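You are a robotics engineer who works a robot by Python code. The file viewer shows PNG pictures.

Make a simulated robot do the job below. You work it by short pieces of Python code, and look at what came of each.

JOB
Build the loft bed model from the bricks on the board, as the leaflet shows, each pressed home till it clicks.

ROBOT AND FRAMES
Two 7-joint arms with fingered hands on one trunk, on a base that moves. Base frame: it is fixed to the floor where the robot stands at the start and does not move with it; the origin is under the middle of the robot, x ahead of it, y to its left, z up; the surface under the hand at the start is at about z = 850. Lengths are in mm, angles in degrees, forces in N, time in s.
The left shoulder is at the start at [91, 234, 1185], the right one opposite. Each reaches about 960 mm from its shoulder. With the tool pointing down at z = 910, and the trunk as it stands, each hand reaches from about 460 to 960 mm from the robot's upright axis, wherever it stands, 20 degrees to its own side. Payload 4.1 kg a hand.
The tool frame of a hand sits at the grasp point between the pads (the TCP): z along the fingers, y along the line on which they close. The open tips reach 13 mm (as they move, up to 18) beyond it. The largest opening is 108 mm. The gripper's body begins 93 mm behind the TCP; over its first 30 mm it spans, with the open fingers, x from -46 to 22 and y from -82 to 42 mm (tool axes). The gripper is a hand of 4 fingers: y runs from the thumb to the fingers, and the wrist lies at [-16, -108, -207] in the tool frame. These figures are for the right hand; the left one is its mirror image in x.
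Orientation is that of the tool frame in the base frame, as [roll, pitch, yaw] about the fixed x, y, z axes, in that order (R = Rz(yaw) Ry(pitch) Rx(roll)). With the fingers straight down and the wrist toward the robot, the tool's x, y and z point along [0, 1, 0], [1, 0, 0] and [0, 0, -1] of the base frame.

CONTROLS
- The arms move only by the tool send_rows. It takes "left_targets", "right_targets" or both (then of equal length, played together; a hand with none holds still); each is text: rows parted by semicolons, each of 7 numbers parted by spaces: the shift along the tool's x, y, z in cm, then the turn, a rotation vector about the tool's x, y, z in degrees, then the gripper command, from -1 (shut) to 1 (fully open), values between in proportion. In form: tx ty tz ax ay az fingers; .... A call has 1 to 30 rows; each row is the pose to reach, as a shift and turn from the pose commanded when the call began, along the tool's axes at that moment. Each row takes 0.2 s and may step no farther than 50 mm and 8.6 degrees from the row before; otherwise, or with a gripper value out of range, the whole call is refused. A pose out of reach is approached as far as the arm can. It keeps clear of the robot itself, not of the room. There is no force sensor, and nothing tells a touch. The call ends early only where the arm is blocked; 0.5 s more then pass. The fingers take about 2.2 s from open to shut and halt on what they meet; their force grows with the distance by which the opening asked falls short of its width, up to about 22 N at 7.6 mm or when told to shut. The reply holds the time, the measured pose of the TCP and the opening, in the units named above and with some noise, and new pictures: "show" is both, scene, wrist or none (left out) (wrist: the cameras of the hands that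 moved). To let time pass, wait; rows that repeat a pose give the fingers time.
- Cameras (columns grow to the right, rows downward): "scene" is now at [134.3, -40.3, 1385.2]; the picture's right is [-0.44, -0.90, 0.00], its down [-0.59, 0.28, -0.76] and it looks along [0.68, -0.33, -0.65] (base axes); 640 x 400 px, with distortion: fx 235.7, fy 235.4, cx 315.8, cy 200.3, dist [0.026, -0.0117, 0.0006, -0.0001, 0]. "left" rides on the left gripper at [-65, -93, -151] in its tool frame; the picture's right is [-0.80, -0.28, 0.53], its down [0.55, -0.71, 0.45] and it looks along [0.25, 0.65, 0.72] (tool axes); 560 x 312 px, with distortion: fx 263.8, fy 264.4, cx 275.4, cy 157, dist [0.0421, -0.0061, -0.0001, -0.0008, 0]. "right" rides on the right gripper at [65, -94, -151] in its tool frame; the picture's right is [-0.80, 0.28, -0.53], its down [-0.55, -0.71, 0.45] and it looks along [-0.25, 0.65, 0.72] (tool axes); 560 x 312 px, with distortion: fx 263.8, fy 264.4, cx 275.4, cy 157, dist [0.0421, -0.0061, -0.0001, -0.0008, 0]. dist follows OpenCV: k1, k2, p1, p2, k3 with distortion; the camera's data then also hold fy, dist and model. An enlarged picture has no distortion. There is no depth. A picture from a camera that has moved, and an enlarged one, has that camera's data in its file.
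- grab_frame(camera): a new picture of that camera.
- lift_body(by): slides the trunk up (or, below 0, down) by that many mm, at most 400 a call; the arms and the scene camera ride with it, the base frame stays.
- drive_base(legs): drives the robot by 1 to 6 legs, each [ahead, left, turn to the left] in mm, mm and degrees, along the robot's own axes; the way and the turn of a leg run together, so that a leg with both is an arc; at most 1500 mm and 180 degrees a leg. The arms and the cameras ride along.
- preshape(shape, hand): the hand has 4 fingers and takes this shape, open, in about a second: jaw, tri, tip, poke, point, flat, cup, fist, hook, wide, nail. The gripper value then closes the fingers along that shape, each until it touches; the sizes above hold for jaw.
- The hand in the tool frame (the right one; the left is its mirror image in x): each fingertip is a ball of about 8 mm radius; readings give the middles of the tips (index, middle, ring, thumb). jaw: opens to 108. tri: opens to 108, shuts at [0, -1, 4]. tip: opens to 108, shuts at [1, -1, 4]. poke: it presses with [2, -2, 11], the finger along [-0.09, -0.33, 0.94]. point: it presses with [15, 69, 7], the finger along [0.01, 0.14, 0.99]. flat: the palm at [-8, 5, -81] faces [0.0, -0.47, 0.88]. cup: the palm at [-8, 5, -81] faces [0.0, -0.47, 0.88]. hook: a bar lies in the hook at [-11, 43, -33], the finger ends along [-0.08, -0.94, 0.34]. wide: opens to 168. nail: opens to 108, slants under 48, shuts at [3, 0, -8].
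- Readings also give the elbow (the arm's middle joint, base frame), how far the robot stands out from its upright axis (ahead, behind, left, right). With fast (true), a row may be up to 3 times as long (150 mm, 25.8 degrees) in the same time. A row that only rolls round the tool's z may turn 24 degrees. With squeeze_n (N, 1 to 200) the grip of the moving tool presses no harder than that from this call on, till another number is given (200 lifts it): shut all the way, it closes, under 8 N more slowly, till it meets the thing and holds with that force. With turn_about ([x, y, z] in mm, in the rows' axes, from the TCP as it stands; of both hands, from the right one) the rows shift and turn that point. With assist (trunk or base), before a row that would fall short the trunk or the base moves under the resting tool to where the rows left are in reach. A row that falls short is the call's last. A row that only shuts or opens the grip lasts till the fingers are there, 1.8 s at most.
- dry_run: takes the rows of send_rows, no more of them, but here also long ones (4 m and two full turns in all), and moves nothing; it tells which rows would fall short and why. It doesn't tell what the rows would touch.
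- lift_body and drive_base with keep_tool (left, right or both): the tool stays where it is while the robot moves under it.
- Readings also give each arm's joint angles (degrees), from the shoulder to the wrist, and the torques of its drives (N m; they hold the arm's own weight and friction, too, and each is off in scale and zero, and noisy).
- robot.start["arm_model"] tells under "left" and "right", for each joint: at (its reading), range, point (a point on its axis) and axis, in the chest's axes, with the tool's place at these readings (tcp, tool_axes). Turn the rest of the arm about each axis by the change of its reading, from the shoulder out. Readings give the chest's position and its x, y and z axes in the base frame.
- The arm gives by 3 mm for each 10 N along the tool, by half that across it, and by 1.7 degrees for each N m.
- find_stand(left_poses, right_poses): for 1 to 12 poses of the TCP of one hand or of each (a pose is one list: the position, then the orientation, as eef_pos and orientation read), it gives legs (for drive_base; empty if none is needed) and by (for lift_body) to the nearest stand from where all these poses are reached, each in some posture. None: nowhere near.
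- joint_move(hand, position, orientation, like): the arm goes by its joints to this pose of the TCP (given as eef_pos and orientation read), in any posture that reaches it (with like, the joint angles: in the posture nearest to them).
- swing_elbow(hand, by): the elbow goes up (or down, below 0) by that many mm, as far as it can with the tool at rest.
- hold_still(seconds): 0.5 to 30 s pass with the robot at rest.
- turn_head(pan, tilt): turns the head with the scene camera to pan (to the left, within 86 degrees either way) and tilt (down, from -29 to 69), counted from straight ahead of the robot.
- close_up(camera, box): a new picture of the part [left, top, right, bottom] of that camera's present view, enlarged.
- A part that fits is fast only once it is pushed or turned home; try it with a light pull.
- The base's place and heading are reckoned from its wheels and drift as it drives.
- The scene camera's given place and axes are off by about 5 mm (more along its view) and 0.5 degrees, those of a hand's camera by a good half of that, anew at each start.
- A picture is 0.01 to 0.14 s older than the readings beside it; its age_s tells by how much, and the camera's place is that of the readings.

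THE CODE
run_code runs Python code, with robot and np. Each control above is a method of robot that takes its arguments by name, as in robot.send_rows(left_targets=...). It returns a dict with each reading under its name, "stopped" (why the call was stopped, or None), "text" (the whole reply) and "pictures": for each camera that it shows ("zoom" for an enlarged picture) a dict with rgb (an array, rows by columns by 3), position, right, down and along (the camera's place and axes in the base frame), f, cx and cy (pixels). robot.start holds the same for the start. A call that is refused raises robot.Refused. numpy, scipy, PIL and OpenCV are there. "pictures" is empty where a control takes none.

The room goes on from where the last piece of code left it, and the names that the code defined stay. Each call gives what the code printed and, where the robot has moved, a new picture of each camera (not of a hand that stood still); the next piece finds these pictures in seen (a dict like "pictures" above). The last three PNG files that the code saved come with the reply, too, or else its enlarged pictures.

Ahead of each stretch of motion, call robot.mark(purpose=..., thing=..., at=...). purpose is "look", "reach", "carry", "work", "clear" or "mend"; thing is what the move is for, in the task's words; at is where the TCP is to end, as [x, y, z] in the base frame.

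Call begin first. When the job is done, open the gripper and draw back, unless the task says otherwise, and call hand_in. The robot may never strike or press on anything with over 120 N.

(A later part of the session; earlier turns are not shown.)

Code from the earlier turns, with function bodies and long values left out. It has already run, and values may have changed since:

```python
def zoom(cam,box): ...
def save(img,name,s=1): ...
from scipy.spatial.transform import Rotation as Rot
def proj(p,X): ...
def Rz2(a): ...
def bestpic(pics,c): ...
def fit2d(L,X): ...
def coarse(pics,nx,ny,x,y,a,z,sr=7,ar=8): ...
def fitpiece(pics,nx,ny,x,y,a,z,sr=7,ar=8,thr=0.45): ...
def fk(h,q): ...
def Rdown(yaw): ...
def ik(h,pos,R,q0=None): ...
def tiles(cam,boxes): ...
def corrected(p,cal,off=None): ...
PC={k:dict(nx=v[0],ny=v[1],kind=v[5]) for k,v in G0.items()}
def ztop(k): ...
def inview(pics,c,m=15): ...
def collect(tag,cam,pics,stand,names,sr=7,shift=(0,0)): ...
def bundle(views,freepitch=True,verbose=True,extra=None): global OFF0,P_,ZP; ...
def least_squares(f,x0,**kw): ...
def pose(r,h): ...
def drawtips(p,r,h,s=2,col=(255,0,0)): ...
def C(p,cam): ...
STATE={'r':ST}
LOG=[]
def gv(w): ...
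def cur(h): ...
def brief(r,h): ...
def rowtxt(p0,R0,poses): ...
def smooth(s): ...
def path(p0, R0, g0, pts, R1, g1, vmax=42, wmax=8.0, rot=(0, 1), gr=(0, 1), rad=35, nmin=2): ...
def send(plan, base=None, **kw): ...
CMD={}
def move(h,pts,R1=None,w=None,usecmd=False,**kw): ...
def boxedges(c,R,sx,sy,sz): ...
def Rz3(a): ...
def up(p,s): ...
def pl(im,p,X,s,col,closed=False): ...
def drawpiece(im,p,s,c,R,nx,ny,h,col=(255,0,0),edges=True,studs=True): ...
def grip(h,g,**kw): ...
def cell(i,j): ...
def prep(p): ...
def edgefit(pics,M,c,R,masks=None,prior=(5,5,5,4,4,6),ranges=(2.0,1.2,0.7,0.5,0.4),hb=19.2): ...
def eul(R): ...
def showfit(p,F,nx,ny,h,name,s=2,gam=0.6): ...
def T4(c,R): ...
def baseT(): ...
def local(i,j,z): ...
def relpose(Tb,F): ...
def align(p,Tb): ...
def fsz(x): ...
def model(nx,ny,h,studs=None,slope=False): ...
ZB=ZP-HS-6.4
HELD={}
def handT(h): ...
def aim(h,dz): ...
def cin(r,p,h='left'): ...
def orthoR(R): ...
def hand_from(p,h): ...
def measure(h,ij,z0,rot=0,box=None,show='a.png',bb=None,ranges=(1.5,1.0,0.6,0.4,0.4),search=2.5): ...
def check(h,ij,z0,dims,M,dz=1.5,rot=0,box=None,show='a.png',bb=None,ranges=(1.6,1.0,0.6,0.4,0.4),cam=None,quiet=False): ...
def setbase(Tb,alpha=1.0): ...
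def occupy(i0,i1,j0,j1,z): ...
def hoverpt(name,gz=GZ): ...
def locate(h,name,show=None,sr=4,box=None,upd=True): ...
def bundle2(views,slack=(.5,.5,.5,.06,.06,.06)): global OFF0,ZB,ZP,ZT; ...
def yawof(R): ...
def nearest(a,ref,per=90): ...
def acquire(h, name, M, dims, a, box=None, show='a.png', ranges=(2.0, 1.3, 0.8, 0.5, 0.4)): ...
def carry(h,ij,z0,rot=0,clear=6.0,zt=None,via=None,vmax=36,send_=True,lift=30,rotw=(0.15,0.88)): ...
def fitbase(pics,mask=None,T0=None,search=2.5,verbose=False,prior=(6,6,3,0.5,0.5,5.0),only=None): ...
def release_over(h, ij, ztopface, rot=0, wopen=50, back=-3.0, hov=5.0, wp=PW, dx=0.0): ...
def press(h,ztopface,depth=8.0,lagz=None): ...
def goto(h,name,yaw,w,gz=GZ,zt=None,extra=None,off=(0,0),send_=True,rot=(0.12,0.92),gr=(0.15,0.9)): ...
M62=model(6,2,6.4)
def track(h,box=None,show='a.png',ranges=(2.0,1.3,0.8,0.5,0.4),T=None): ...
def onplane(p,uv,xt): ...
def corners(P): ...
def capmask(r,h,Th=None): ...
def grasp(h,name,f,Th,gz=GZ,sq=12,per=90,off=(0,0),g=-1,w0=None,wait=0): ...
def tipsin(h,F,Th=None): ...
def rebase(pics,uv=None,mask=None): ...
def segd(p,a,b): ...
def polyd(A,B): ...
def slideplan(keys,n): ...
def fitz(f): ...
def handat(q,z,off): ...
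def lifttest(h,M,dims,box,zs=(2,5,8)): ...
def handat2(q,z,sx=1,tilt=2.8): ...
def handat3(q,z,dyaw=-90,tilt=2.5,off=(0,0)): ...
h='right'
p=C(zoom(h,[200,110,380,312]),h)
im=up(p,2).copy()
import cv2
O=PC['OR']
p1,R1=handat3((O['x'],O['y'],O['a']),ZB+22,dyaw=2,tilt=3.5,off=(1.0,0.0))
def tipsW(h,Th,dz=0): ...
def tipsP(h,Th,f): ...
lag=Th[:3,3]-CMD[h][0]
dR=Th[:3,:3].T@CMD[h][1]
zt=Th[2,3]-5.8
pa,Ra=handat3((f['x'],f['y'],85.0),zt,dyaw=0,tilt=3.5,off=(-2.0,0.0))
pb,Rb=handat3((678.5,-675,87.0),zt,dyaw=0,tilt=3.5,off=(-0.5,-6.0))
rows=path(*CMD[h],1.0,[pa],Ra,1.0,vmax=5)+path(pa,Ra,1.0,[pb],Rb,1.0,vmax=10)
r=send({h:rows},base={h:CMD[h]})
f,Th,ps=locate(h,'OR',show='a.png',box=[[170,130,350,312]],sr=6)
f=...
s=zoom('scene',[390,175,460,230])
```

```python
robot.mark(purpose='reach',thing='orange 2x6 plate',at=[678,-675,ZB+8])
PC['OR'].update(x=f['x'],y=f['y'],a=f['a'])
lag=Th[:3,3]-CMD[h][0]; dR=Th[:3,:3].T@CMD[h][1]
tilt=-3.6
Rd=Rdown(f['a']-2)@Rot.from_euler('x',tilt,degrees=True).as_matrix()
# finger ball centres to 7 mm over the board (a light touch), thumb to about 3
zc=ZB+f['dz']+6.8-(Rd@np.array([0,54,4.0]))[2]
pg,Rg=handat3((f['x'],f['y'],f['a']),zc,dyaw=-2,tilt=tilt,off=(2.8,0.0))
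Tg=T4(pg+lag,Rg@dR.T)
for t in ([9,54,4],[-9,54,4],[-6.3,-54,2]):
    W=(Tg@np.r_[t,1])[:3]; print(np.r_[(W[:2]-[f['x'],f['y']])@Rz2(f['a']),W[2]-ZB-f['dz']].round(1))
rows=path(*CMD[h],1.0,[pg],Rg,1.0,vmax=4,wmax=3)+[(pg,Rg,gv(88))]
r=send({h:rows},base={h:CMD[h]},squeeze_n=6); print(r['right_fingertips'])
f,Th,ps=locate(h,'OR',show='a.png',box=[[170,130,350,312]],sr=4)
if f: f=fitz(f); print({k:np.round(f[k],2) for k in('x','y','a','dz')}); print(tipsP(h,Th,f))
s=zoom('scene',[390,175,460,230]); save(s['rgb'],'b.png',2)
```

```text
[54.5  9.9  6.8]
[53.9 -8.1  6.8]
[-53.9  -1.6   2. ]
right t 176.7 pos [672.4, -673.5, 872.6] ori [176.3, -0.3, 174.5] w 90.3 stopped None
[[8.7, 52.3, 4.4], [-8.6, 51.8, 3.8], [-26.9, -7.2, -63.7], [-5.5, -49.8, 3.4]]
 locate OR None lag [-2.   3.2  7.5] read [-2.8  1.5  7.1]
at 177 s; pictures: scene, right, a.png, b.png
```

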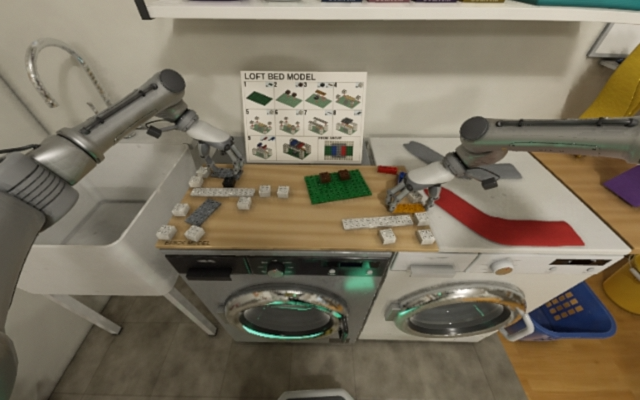

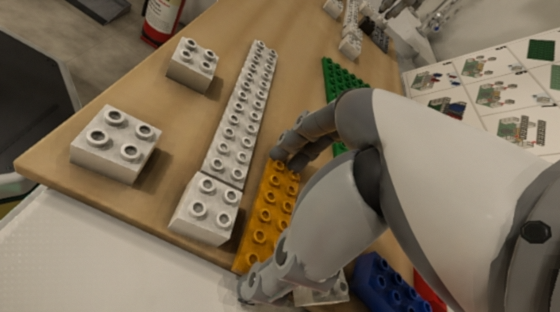

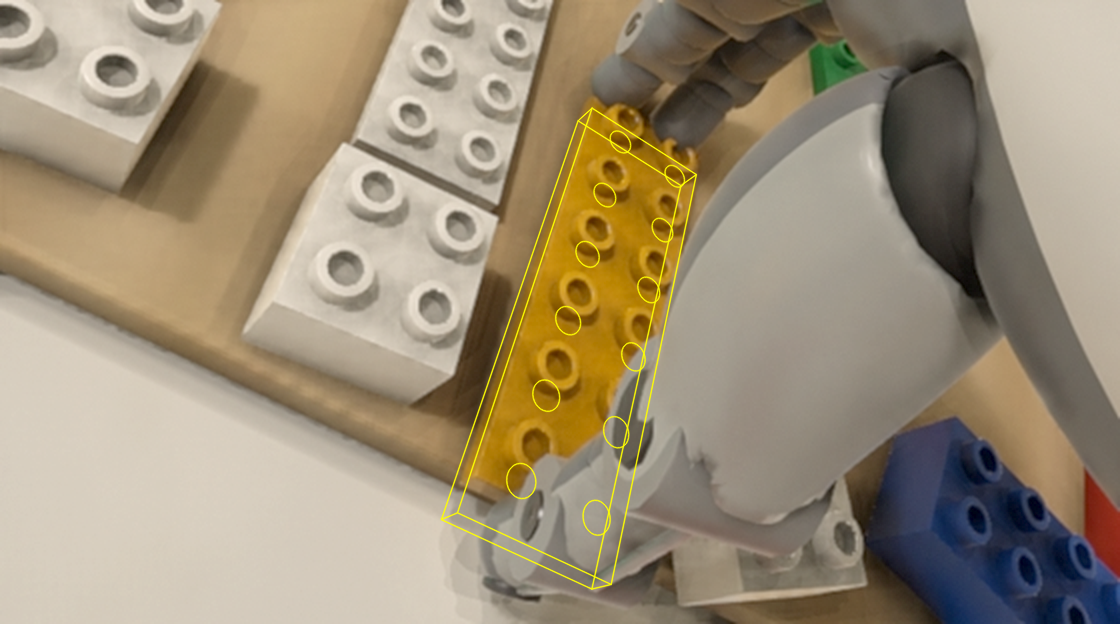

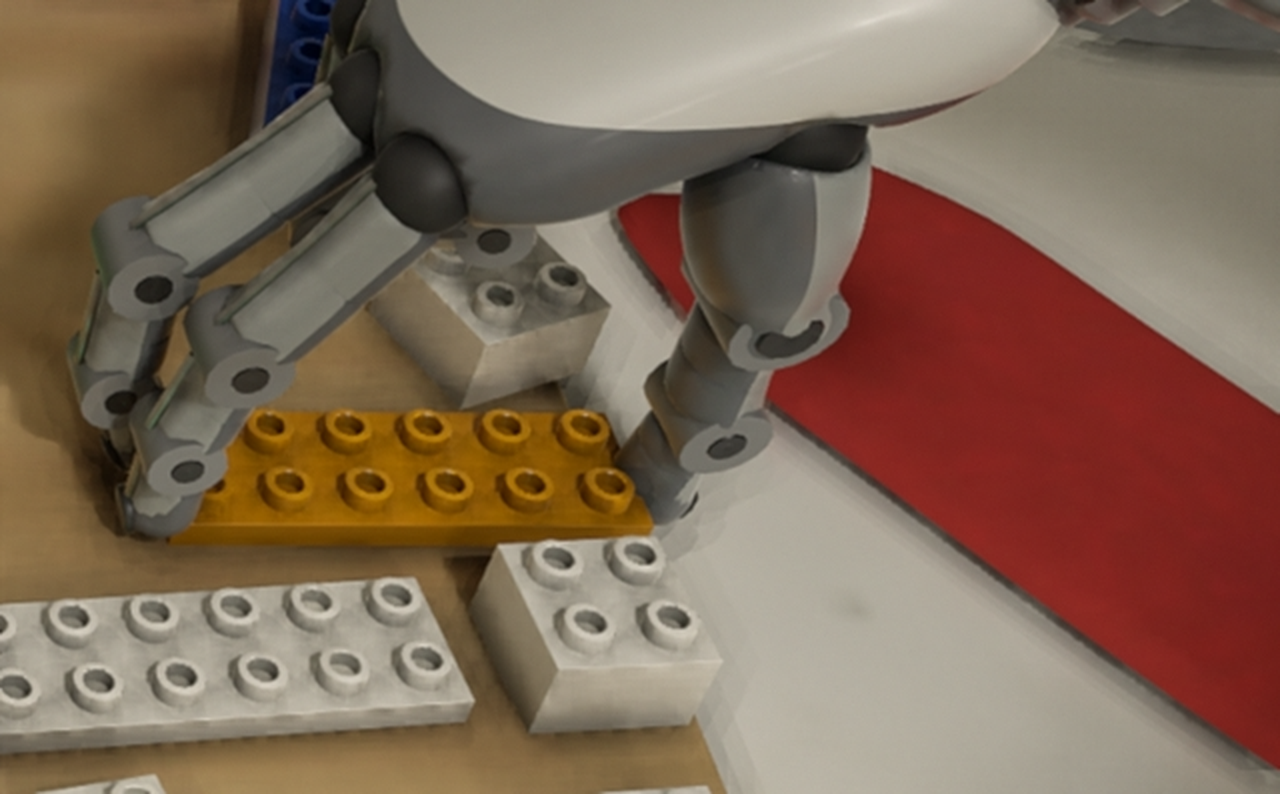

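```python
PC['OR'].update(x=677.5,y=-668.5)
f,Th,ps=locate(h,'OR',show='a.png',box=[[170,130,350,312]],sr=4)
if f: f=fitz(f); print({k:np.round(f[k],2) for k in('x','y','a','dz')}); print(tipsP(h,Th,f))
s=zoom('scene',[392,195,412,215]); save(s['rgb'],'b.png',1)
s=zoom(h,[255,125,325,185]); save(s['rgb'],'c.png',2)
```

```text
locate OR [ 1.22  0.19  0.47 10.    0.1   0.62] lag [-2.   3.2  7.5] read [-2.8  1.5  7.1]
{'x': np.float64(678.63), 'y': np.float64(-668.43), 'a': np.float64(87.14), 'dz': np.float64(0.19)}
[[ 49.1  11.6  10.5]
 [ 47.8  -5.6  11.1]
 [-53.4   2.1   4.8]]
at 177 s; pictures: a.png, b.png, c.png
```

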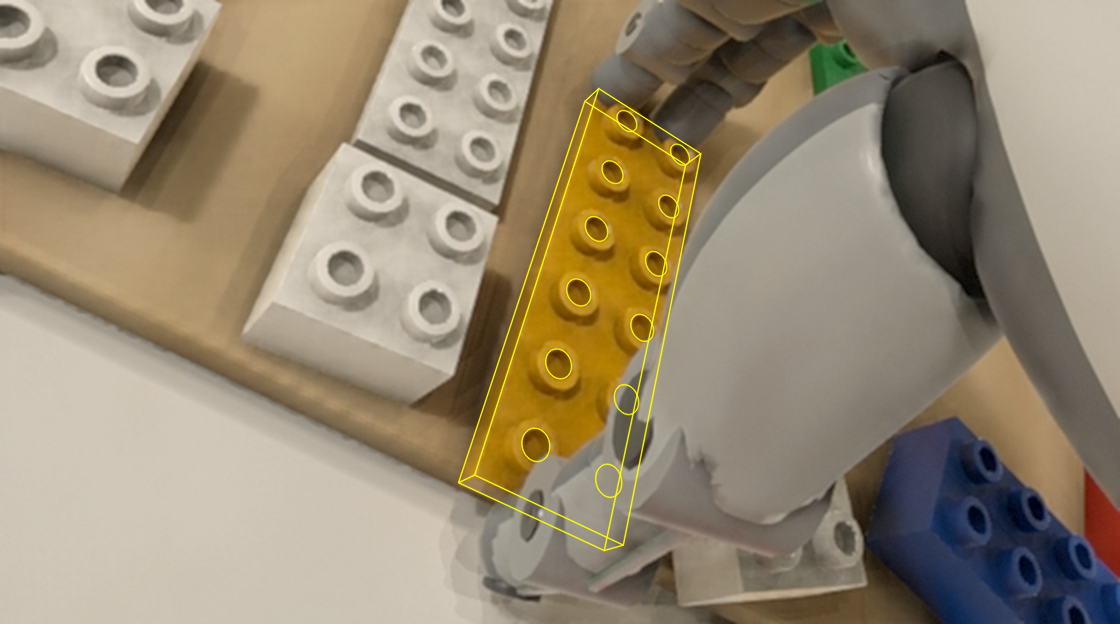

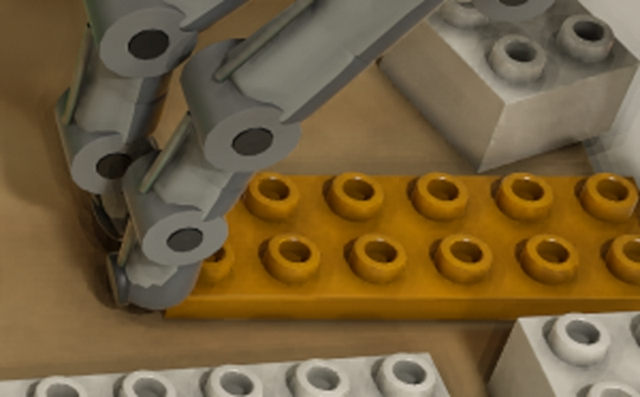

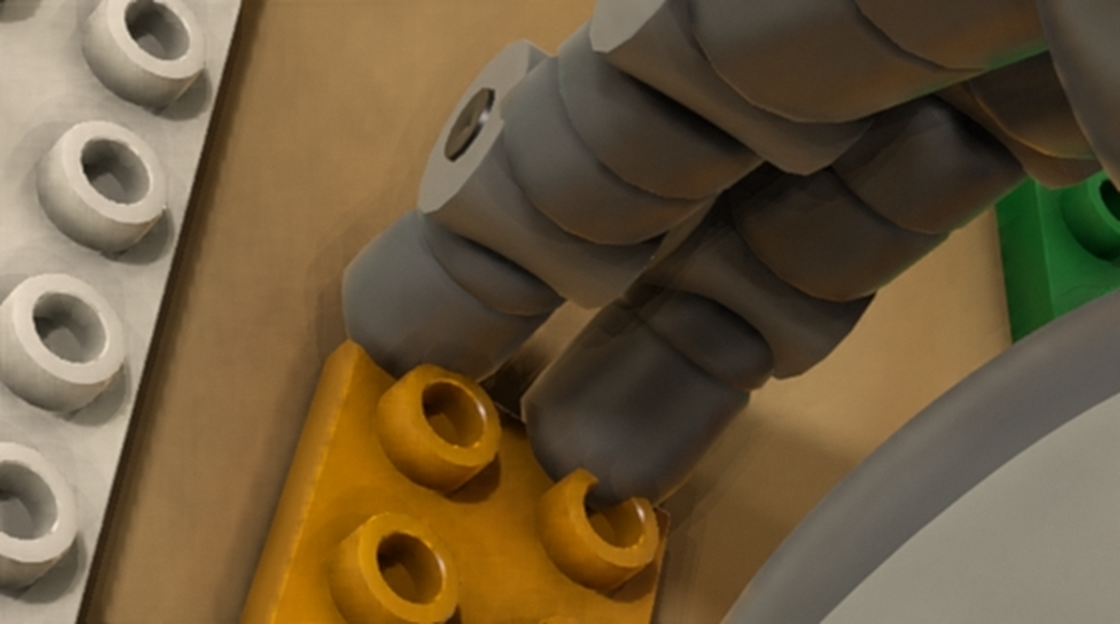

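```python
print('rot defl',Rot.from_matrix(CMD[h][1].T@Th[:3,:3]).as_rotvec(degrees=True), 'before',Rot.from_matrix(dR.T).as_rotvec(degrees=True))
for r_ in LOG[-4:]: print(r_['right_joint torques'],r_['right_joint angles'])
s=zoom(h,[215,262,295,312]); save((255*(s['rgb']/255.)**0.8).astype(np.uint8),'a.png',2)
s=zoom('scene',[416,196,440,216]); save(s['rgb'],'b.png',2)
s=zoom(h,[0,150,130,260]); save(s['rgb'],'c.png',2)
```

```text
rot defl [-0.99 -0.22  0.05] before [-0.81 -0.19 -0.12]
[22.83, 5.39, 9.36, -0.81, -0.33, 0.53, 0.08] [89.0, 71.0, -97.3, 106.0, 126.3, -44.0, -52.6]
[22.86, 5.86, 9.25, -0.27, -0.43, 0.64, 0.08] [86.8, 69.7, -98.3, 106.0, 123.9, -41.6, -51.5]
[20.66, 5.38, 8.34, -0.24, -0.39, 0.31, 0.06] [83.8, 73.4, -96.2, 101.0, 130.1, -47.0, -63.5]
[15.56, 4.53, 4.68, -0.2, -1.0, 0.08, -0.1] [79.0, 74.7, -91.9, 100.3, 135.8, -44.8, -68.0]
at 177 s; pictures: a.png, b.png, c.png
```

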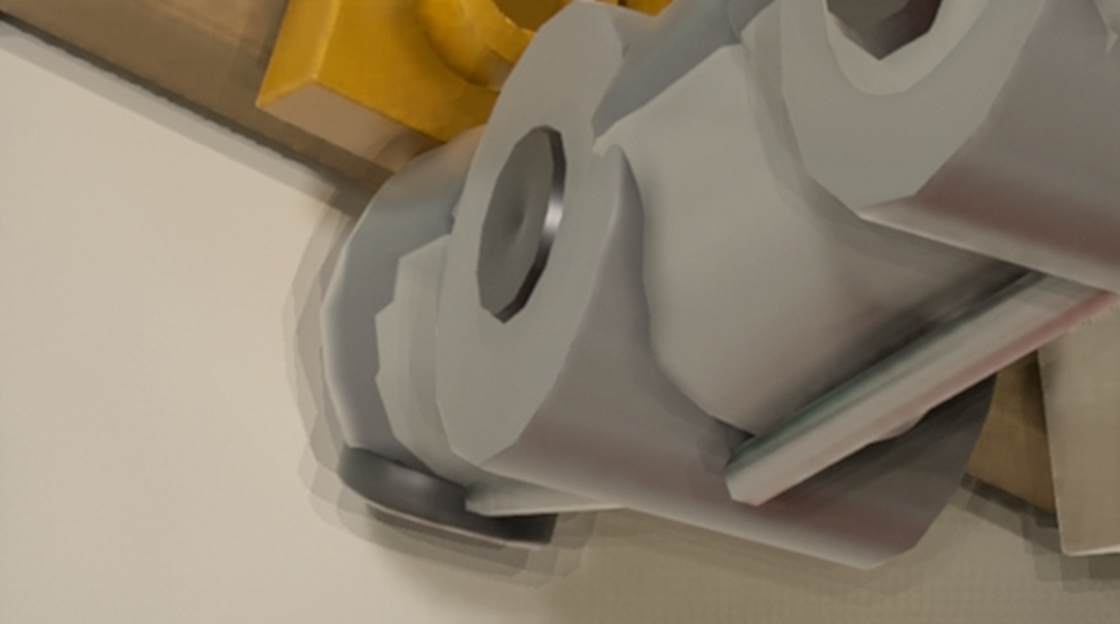

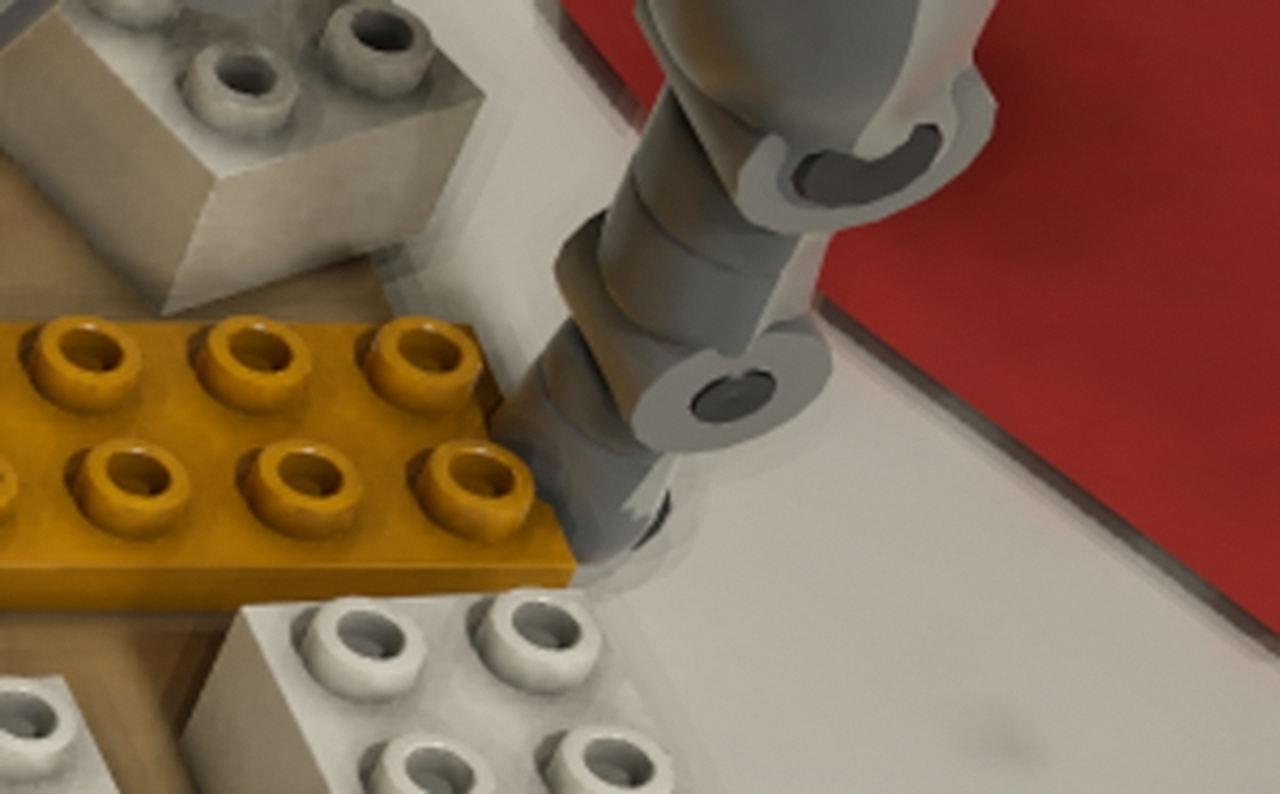

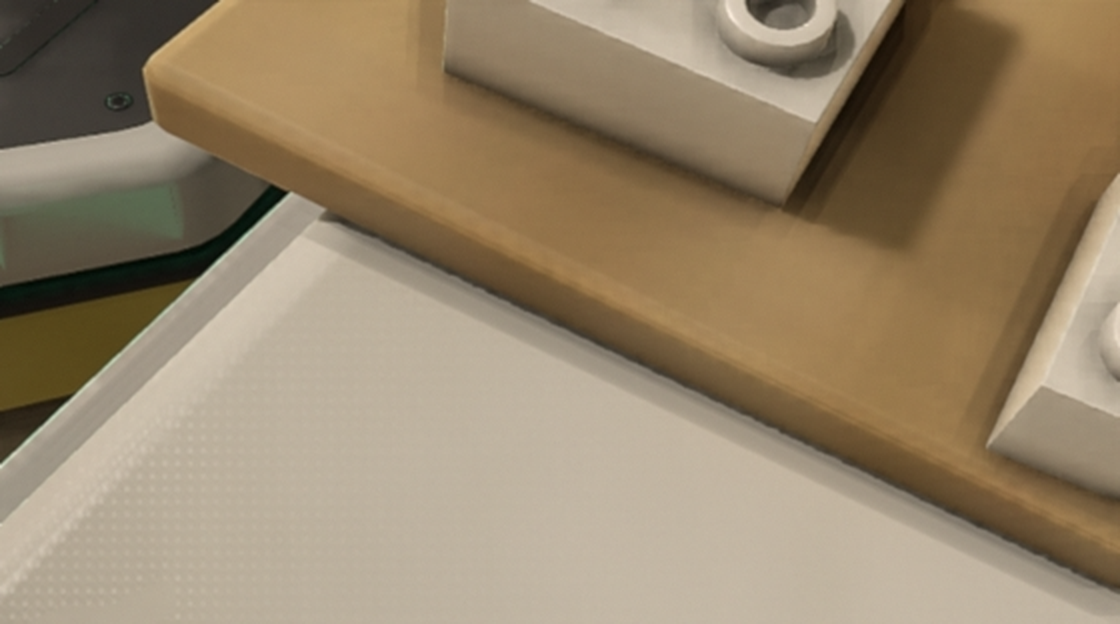

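```python
sp=C(zoom('scene',[390,192,430,217]),'scene')
g=fitpiece([sp],6,2,f['x'],f['y'],f['a'],ztop('OR'),sr=4,ar=3,thr=0.3); print({k:np.round(g[k],2) for k in('x','y','a','n','rms')})
sh=np.array([g['x']-f['x'],g['y']-f['y'],0.0])
sp2=C(zoom('scene',[391,199,411,211.5]),'scene'); hp=C(zoom(h,[262,135,312,180]),h)
def circ(im,p,W,rad,s,col):
    uv=proj(p,W)[0]; rr=rad*p['f']/((W-p['position'])@p['along']); cv2.circle(im,(int(uv[0]*s*16),int(uv[1]*s*16)),int(rr*s*16),col,1,cv2.LINE_AA,4)
TW=tipsW(h,Th)+[0,0,ZB]
im=(255*(up(sp2,2)/255.)**0.6).astype(np.uint8).copy(); drawpiece(im,sp2,2,[g['x'],g['y'],ZB],Rz3(g['a']),6,2,6.4,(255,255,0))
for W in TW[:2]: circ(im,sp2,W+sh,8,2,(0,255,0))
save(im,'a.png')
im=(255*(up(hp,2)/255.)**0.6).astype(np.uint8).copy(); drawpiece(im,hp,2,[f['x'],f['y'],ZB+f['dz']],Rz3(f['a']),6,2,6.4,(255,255,0))
for W in TW[:2]: circ(im,hp,W,8,2,(0,255,0))
save(im,'b.png')
sp3=C(zoom('scene',[416,197,436,209.5]),'scene')
im=(255*(up(sp3,2)/255.)**0.8).astype(np.uint8).copy(); drawpiece(im,sp3,2,[g['x'],g['y'],ZB],Rz3(g['a']),6,2,6.4,(255,255,0)); circ(im,sp3,TW[2]+sh,8,2,(0,255,0)); save(im,'c.png')
```

```text
{'x': np.float64(680.45), 'y': np.float64(-672.41), 'a': np.float64(87.25), 'n': np.int64(10), 'rms': np.float64(0.05)}
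at 177 s; pictures: a.png, b.png, c.png
```

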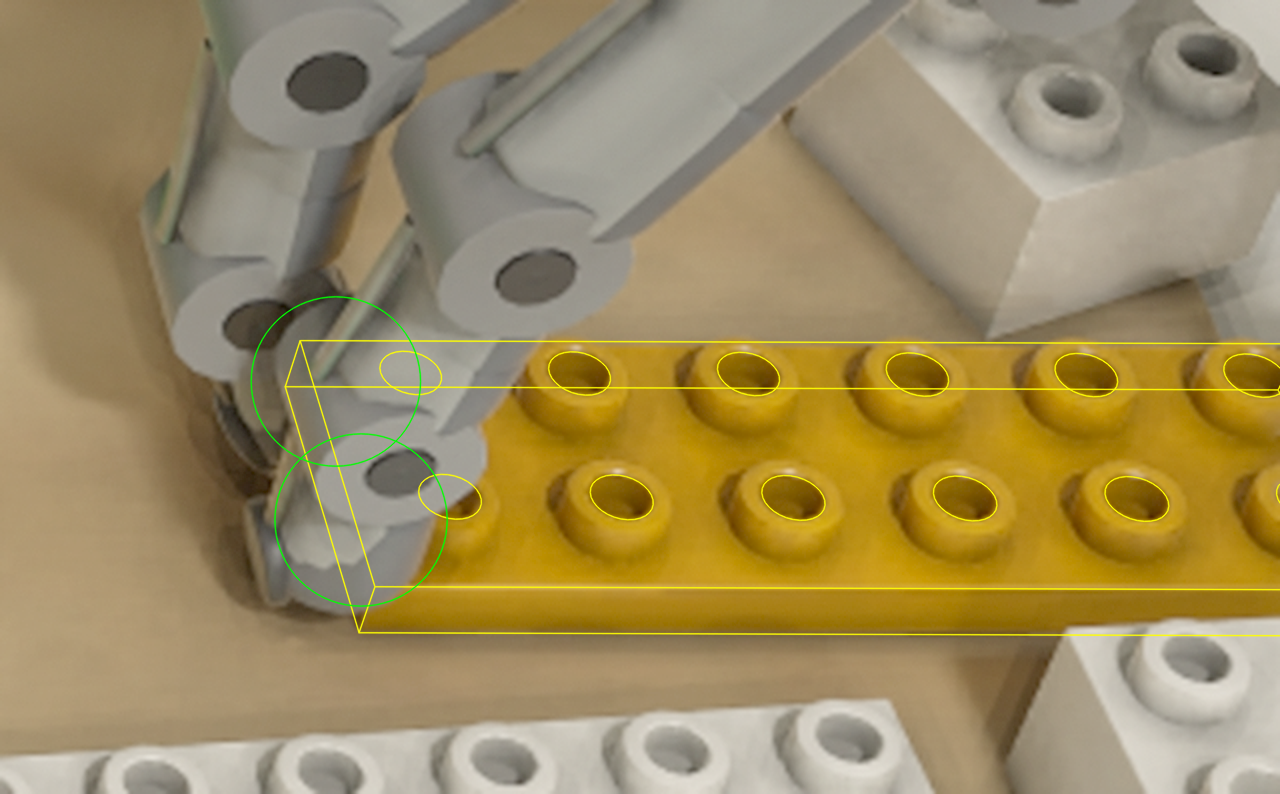

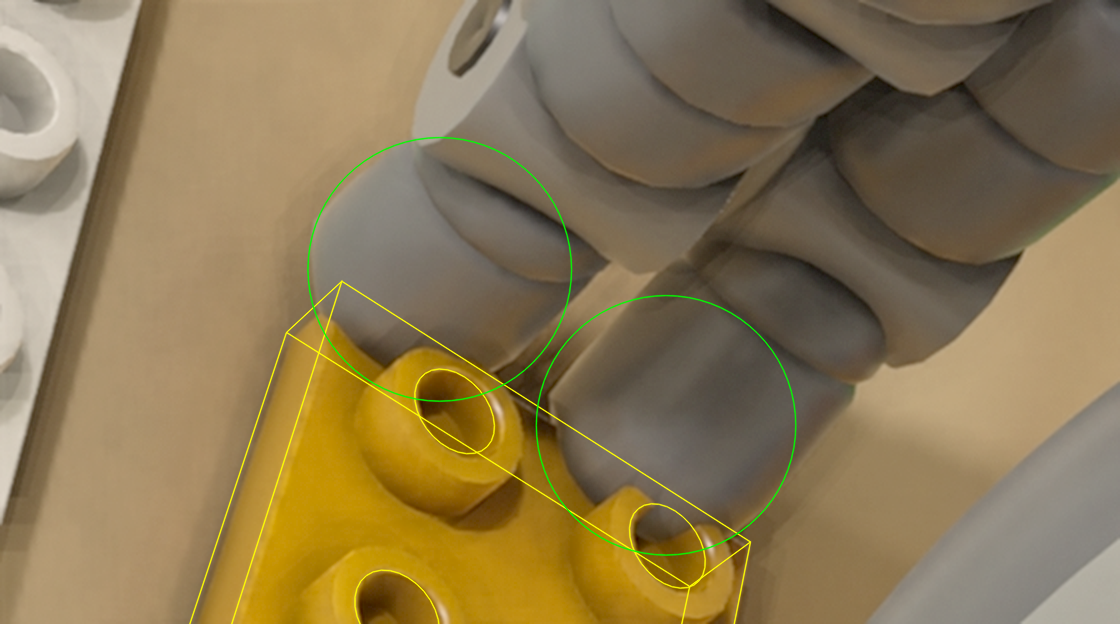

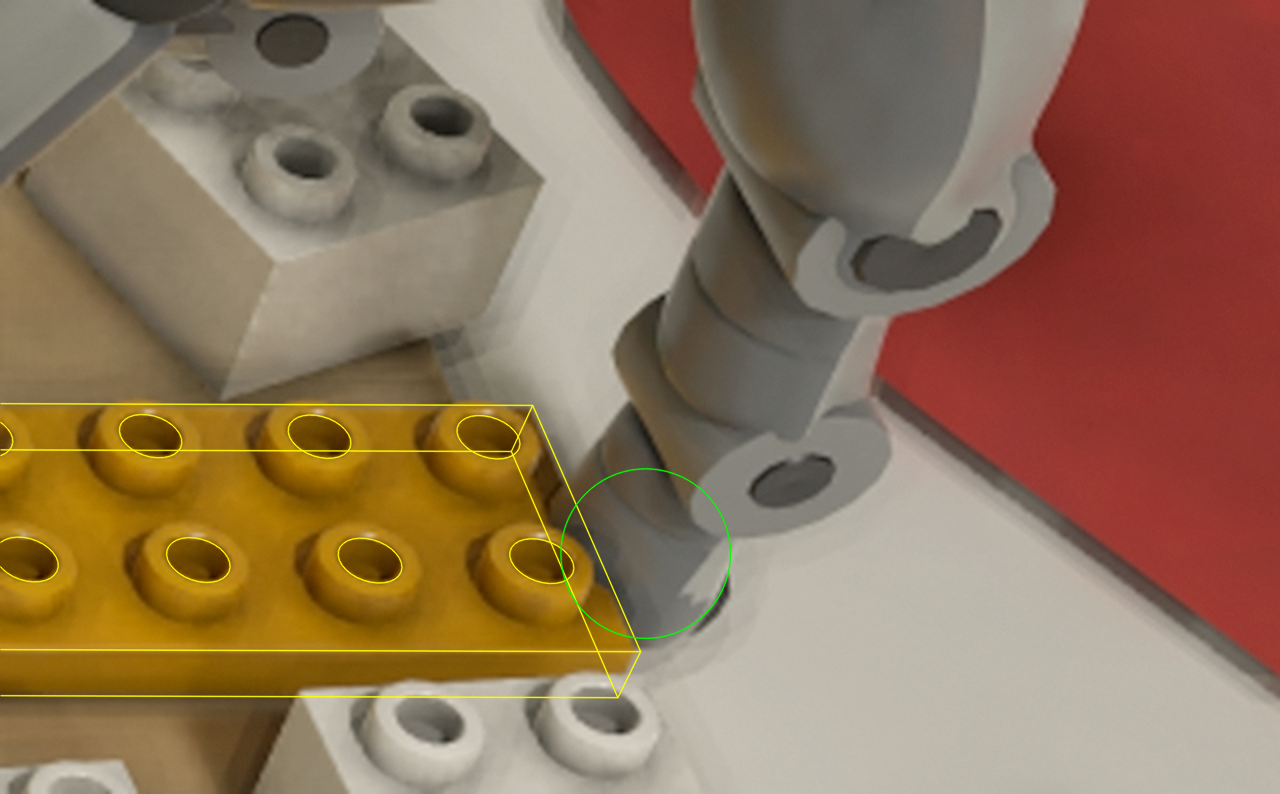

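```python
robot.mark(purpose='carry',thing='orange 2x6 plate',at=[678,-672,ZB+20])
PC['OR'].update(x=f['x'],y=f['y'],a=f['a'])
HELD[h]=dict(T=np.linalg.inv(Th)@T4([f['x'],f['y'],ZB+f['dz']],Rz3(f['a'])),M=M62,dims=(6,2,6.4),name='OR')
p0,R0=CMD[h]; g=gv(91)
r=send({h:[(p0+[0,0,z],R0,g) for z in (2.5,3.5,7,11,14)]},base={h:CMD[h]},squeeze_n=3); print(r['right_fingertips'])
f,Th,ps=locate(h,'OR',box=[[170,130,350,312]],sr=4)
F=track(h,box=[[170,130,350,312]],ranges=(3,2,1.3,0.8,0.5,0.4))
s=zoom('scene',[385,185,445,225]); save(s['rgb'],'b.png',2)
```

```text
right t 178.2 pos [672.8, -675.1, 881.8] ori [177.3, -0.3, 174.5] w 92.8 stopped None
[[10.3, 53.4, 3.8], [-10.4, 53.2, 3.8], [-26.6, -7.9, -59.7], [-6.2, -53.4, 3.0]]
 locate OR [ 1.08 -2.45 -0.82 11.    0.16  0.66] lag [-0.6  1.1  2.7] read [-2.4 -0.1  2.3]
 over board 5.77 eul [ 1.1 -2.3 90.3] inhand [-7.2  4.1 15.3] inl 220 / 329 lag [-0.6  1.1  2.7]
at 178 s; pictures: scene, right, a.png, b.png
```

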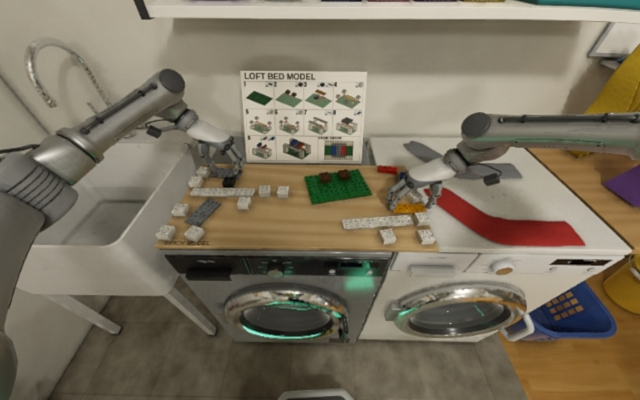

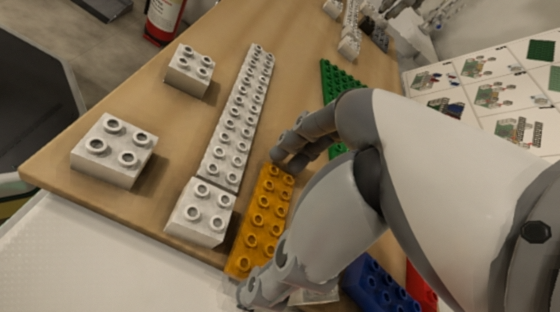

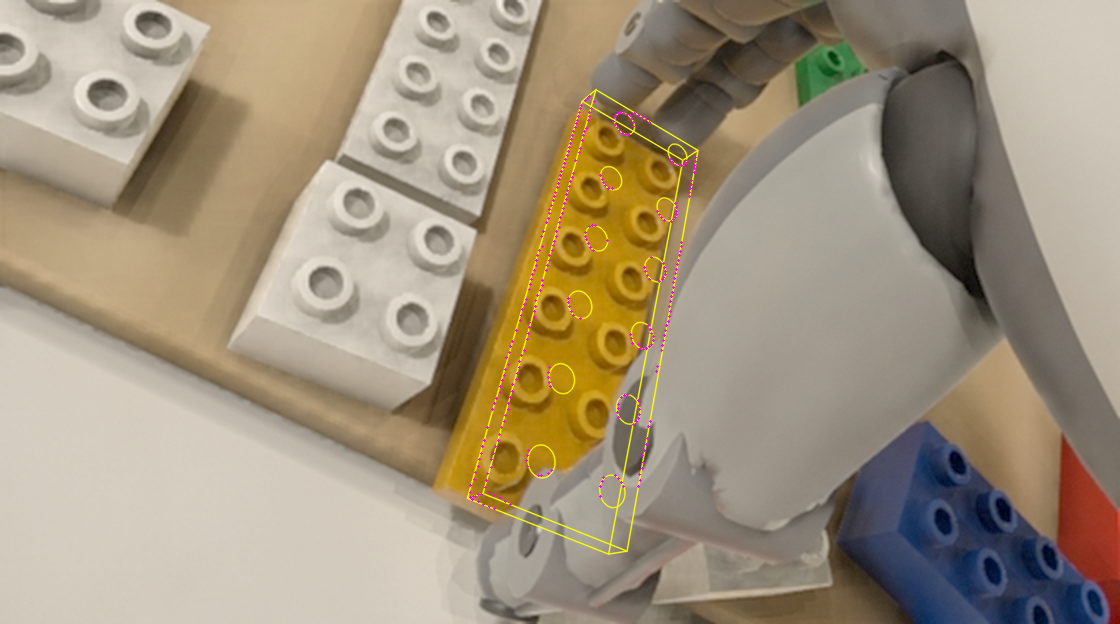

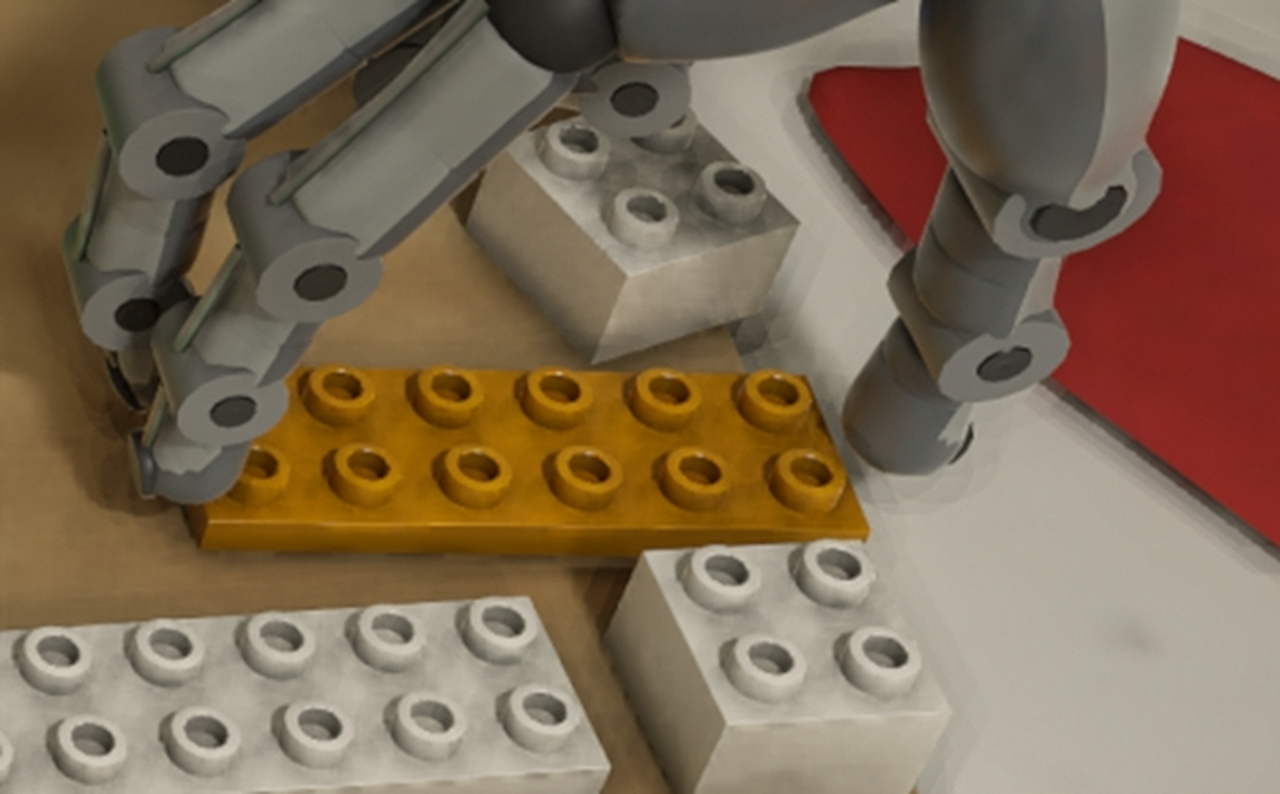

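```python
f=fitz(f); print({k:np.round(f[k],2) for k in('x','y','a','dz')}); print(tipsP(h,Th,f))
sp=C(zoom('scene',[390,192,430,217]),'scene')
g=fitpiece([sp],6,2,f['x']+2,f['y']-4,f['a'],ztop('OR'),sr=3,ar=3,thr=0.3); print({k:np.round(g[k],2) for k in('x','y','a','n','rms')})
sh=np.array([g['x']-f['x'],g['y']-f['y'],-f['dz']])
TW=tipsW(h,Th)+[0,0,ZB]; cam=ps[0]['position']
ims=[]
for k,box in ((0,[392,200,402,210]),(2,[423,198,433,208])):
    sp2=C(zoom('scene',box),'scene'); im=(255*(up(sp2,1.5)/255.)**0.7).astype(np.uint8).copy(); d=(TW[k]-cam)/np.linalg.norm(TW[k]-cam)
    for t,col in ((0,(0,255,0)),(2.5,(255,0,0))): circ(im,sp2,TW[k]+sh+d*t,8,1.5,col)
    ims.append(im)
save(np.hstack(ims),'a.png')
ims=[]
for k in (0,2):
    pf=C(robot.grab_frame(camera=h)['pictures'][h],h) ; uv=proj(pf,TW[k])[0]; b=[uv[0]-28,min(uv[1]-28,256),uv[0]+28,min(uv[1]+28,312)]
    hp=C(zoom(h,[int(v) for v in b]),h); im=(255*(up(hp,1.5)/255.)**0.7).astype(np.uint8).copy(); circ(im,hp,TW[k],8,1.5,(0,255,0)); ims.append(im)
m=min(i.shape[0] for i in ims); save(np.hstack([i[:m] for i in ims]),'b.png')
```

```text
{'x': np.float64(679.27), 'y': np.float64(-671.45), 'a': np.float64(86.31), 'dz': np.float64(0.92)}
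[[ 51.1  13.2  18.8]
 [ 50.2  -7.5  18.7]
 [-56.1  -0.   14.2]]
{'x': np.float64(680.03), 'y': np.float64(-674.12), 'a': np.float64(86.43), 'n': np.int64(11), 'rms': np.float64(0.1)}
at 178 s; pictures: a.png, b.png
```

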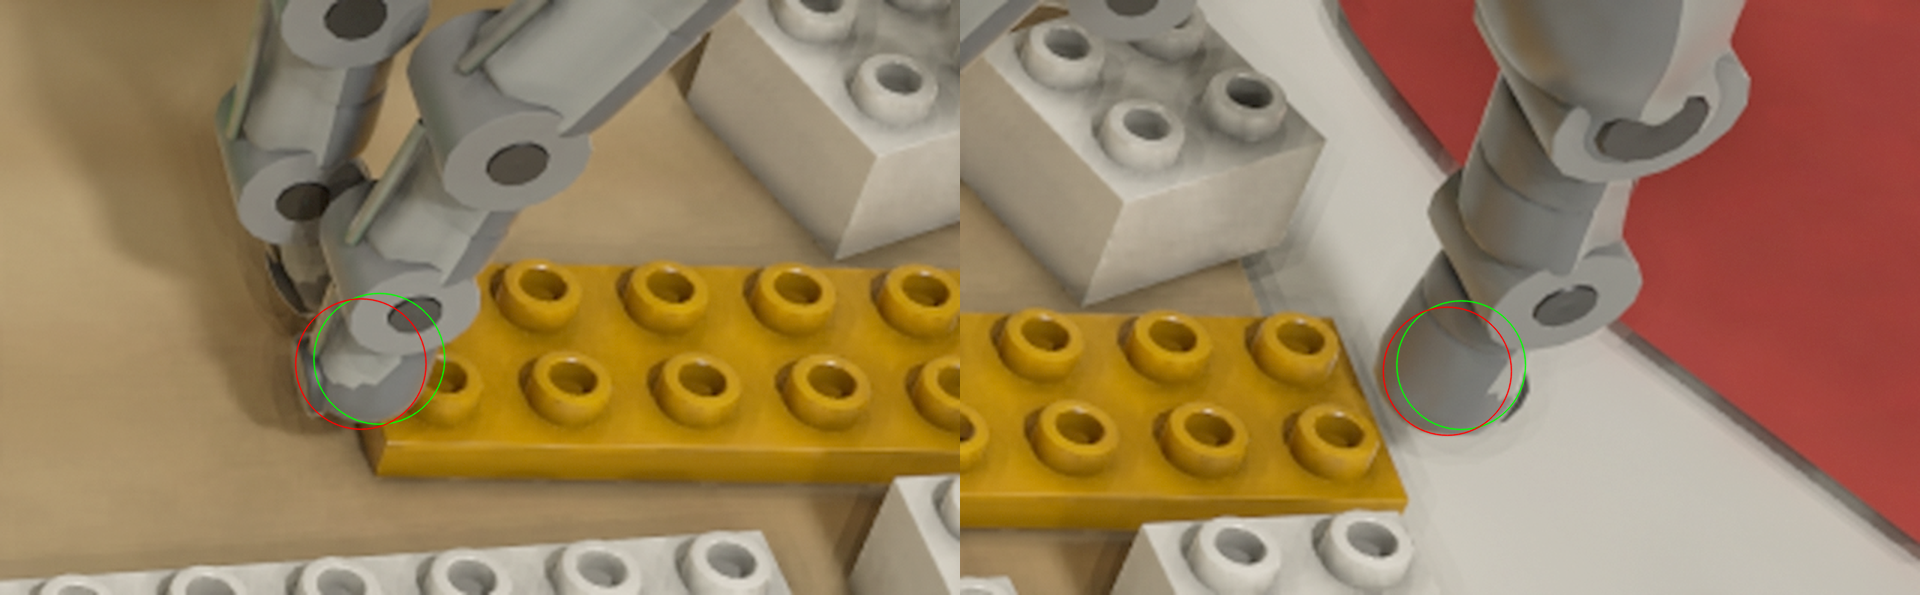

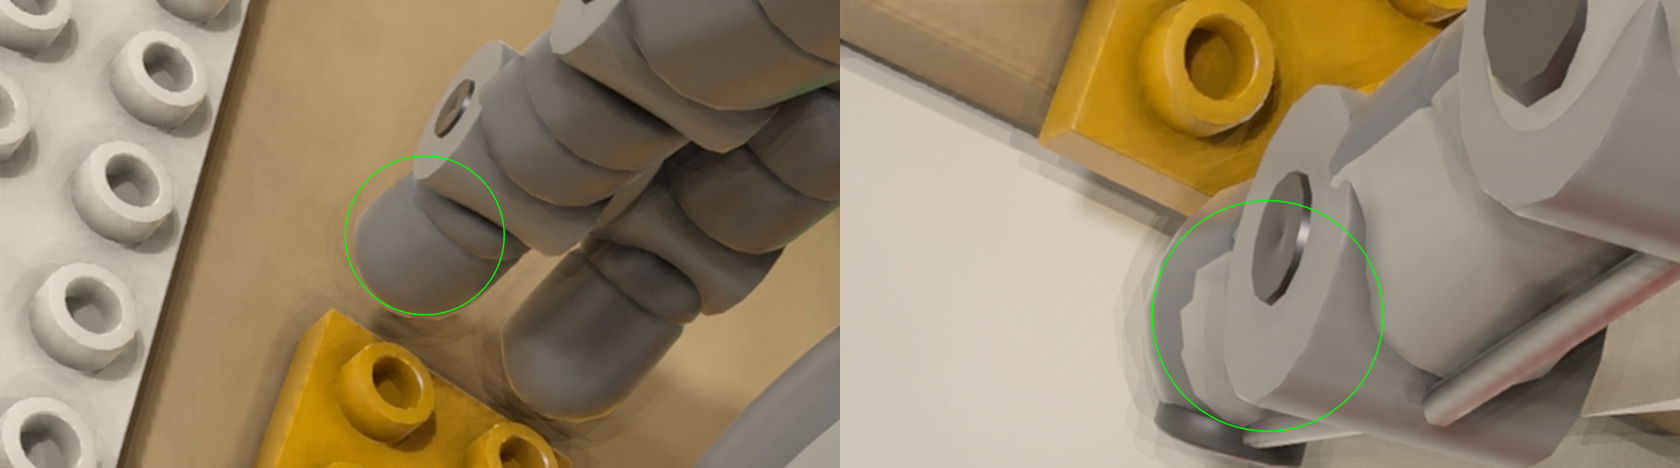

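```python
hp=C(zoom(h,[130,200,260,290]),h); im=(255*(up(hp,2.5)/255.)**0.8).astype(np.uint8).copy()
for dy,col in ((0,(255,0,0)),(3,(0,255,0))):
    xs=np.linspace(600,690,10); W=np.c_[xs,-708-0.0594*(xs-541)+dy,0*xs+ZB+f['dz']]; uv=proj(hp,W)*2.5
    for u in uv: cv2.circle(im,(int(u[0]),int(u[1])),3,col,-1)
save(im,'a.png')
sp=C(zoom('scene',[405,185,445,215]),'scene'); g9=fitpiece([sp],2,2,722,-707,18.7,ztop('W9'),sr=5,ar=5,thr=0.3); print({k:np.round(g9[k],2) for k in('x','y','a','n','rms')},'shift',sh)
f10,_,_=locate(h,'W10',box=[[160,160,260,260]]); print(f10['x'],f10['y'],f10['a'])
```

```text
{'x': np.float64(721.84), 'y': np.float64(-704.96), 'a': np.float64(18.76), 'n': np.int64(3), 'rms': np.float64(0.02)} shift [ 0.76 -2.67 -0.92]
 locate W10 [ 0.5   1.57 -0.    4.    0.07  0.67] lag [-0.6  1.1  2.7] read [-2.4 -0.1  2.3]
632.0476529552581 -691.7682170580115 1.4265464725826182
at 178 s; pictures: a.png
```

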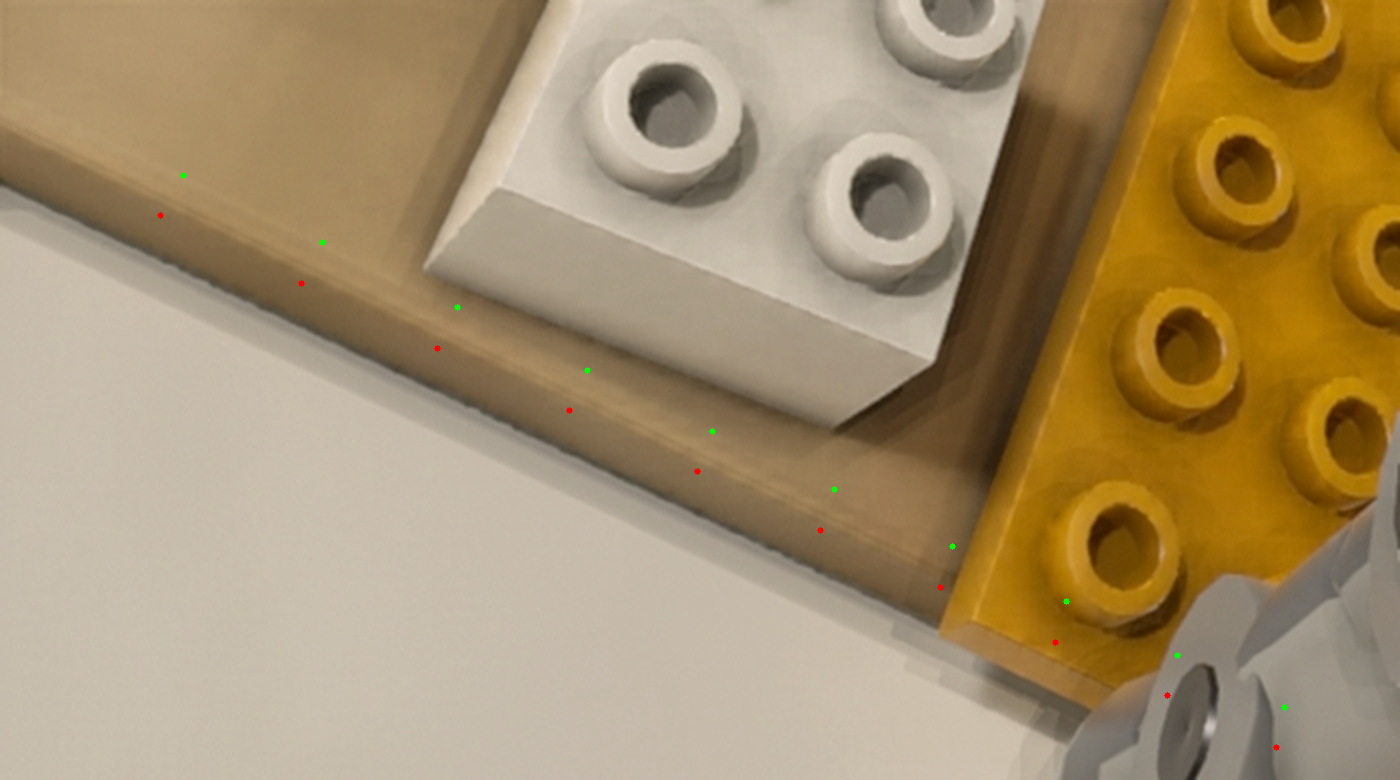

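```python
robot.mark(purpose='mend',thing='orange 2x6 plate',at=[672,-714,ZB+18])
PC['OR'].update(x=f['x'],y=f['y'],a=f['a']); PC['W9'].update(x=721.3,y=-703.3,a=18.8)
lag=Th[:3,3]-CMD[h][0]; dR=Th[:3,:3].T@CMD[h][1]
zc=ZB+f['dz']+11.0+4+61*np.sin(np.radians(3.5))
pa,Ra=handat3((f['x'],f['y'],84.5),zc,dyaw=0,tilt=3.5,off=(-0.5,-2.0))
pb,Rb=handat3((673.0,-707.0,81.0),zc,dyaw=0,tilt=3.5,off=(-0.5,-7.0))
p0,R0=CMD[h]
rows=[(p0,R0,1.0)]+path(p0,R0,1.0,[pa],Ra,1.0,vmax=5,wmax=3.5)+path(pa,Ra,1.0,[pb],Rb,1.0,vmax=8)
r=send({h:rows},base={h:CMD[h]},squeeze_n=8)
print(r['right_fingertips'])
PC['OR'].update(x=673,y=-707,a=82)
f,Th,ps=locate(h,'OR',show='a.png',box=[[170,130,350,312]],sr=5)
if f: f=fitz(f); print({k:np.round(f[k],2) for k in('x','y','a','dz')}); print(tipsP(h,Th,f))
s=zoom('scene',[395,180,465,230]); save(s['rgb'],'b.png',2)
```

```text
right t 181.3 pos [671.7, -714.2, 880.5] ori [-176.7, 0.0, 171.0] w 104.6 stopped None
[[10.0, 61.8, 2.9], [-9.5, 62.7, 4.3], [-26.6, -8.3, -58.5], [-8.1, -62.1, 2.0]]
 locate OR [3.87 4.84 7.02 9.   0.1  0.67] lag [-1.8  2.   3. ] read [-1.3  0.9  2.1]
{'x': np.float64(677.03), 'y': np.float64(-701.99), 'a': np.float64(88.99), 'dz': np.float64(-0.33)}
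[[ 51.1   7.   13.8]
 [ 49.2 -12.4  12.4]
 [-73.9   6.2  21.9]]
at 181 s; pictures: scene, right, a.png, b.png
```

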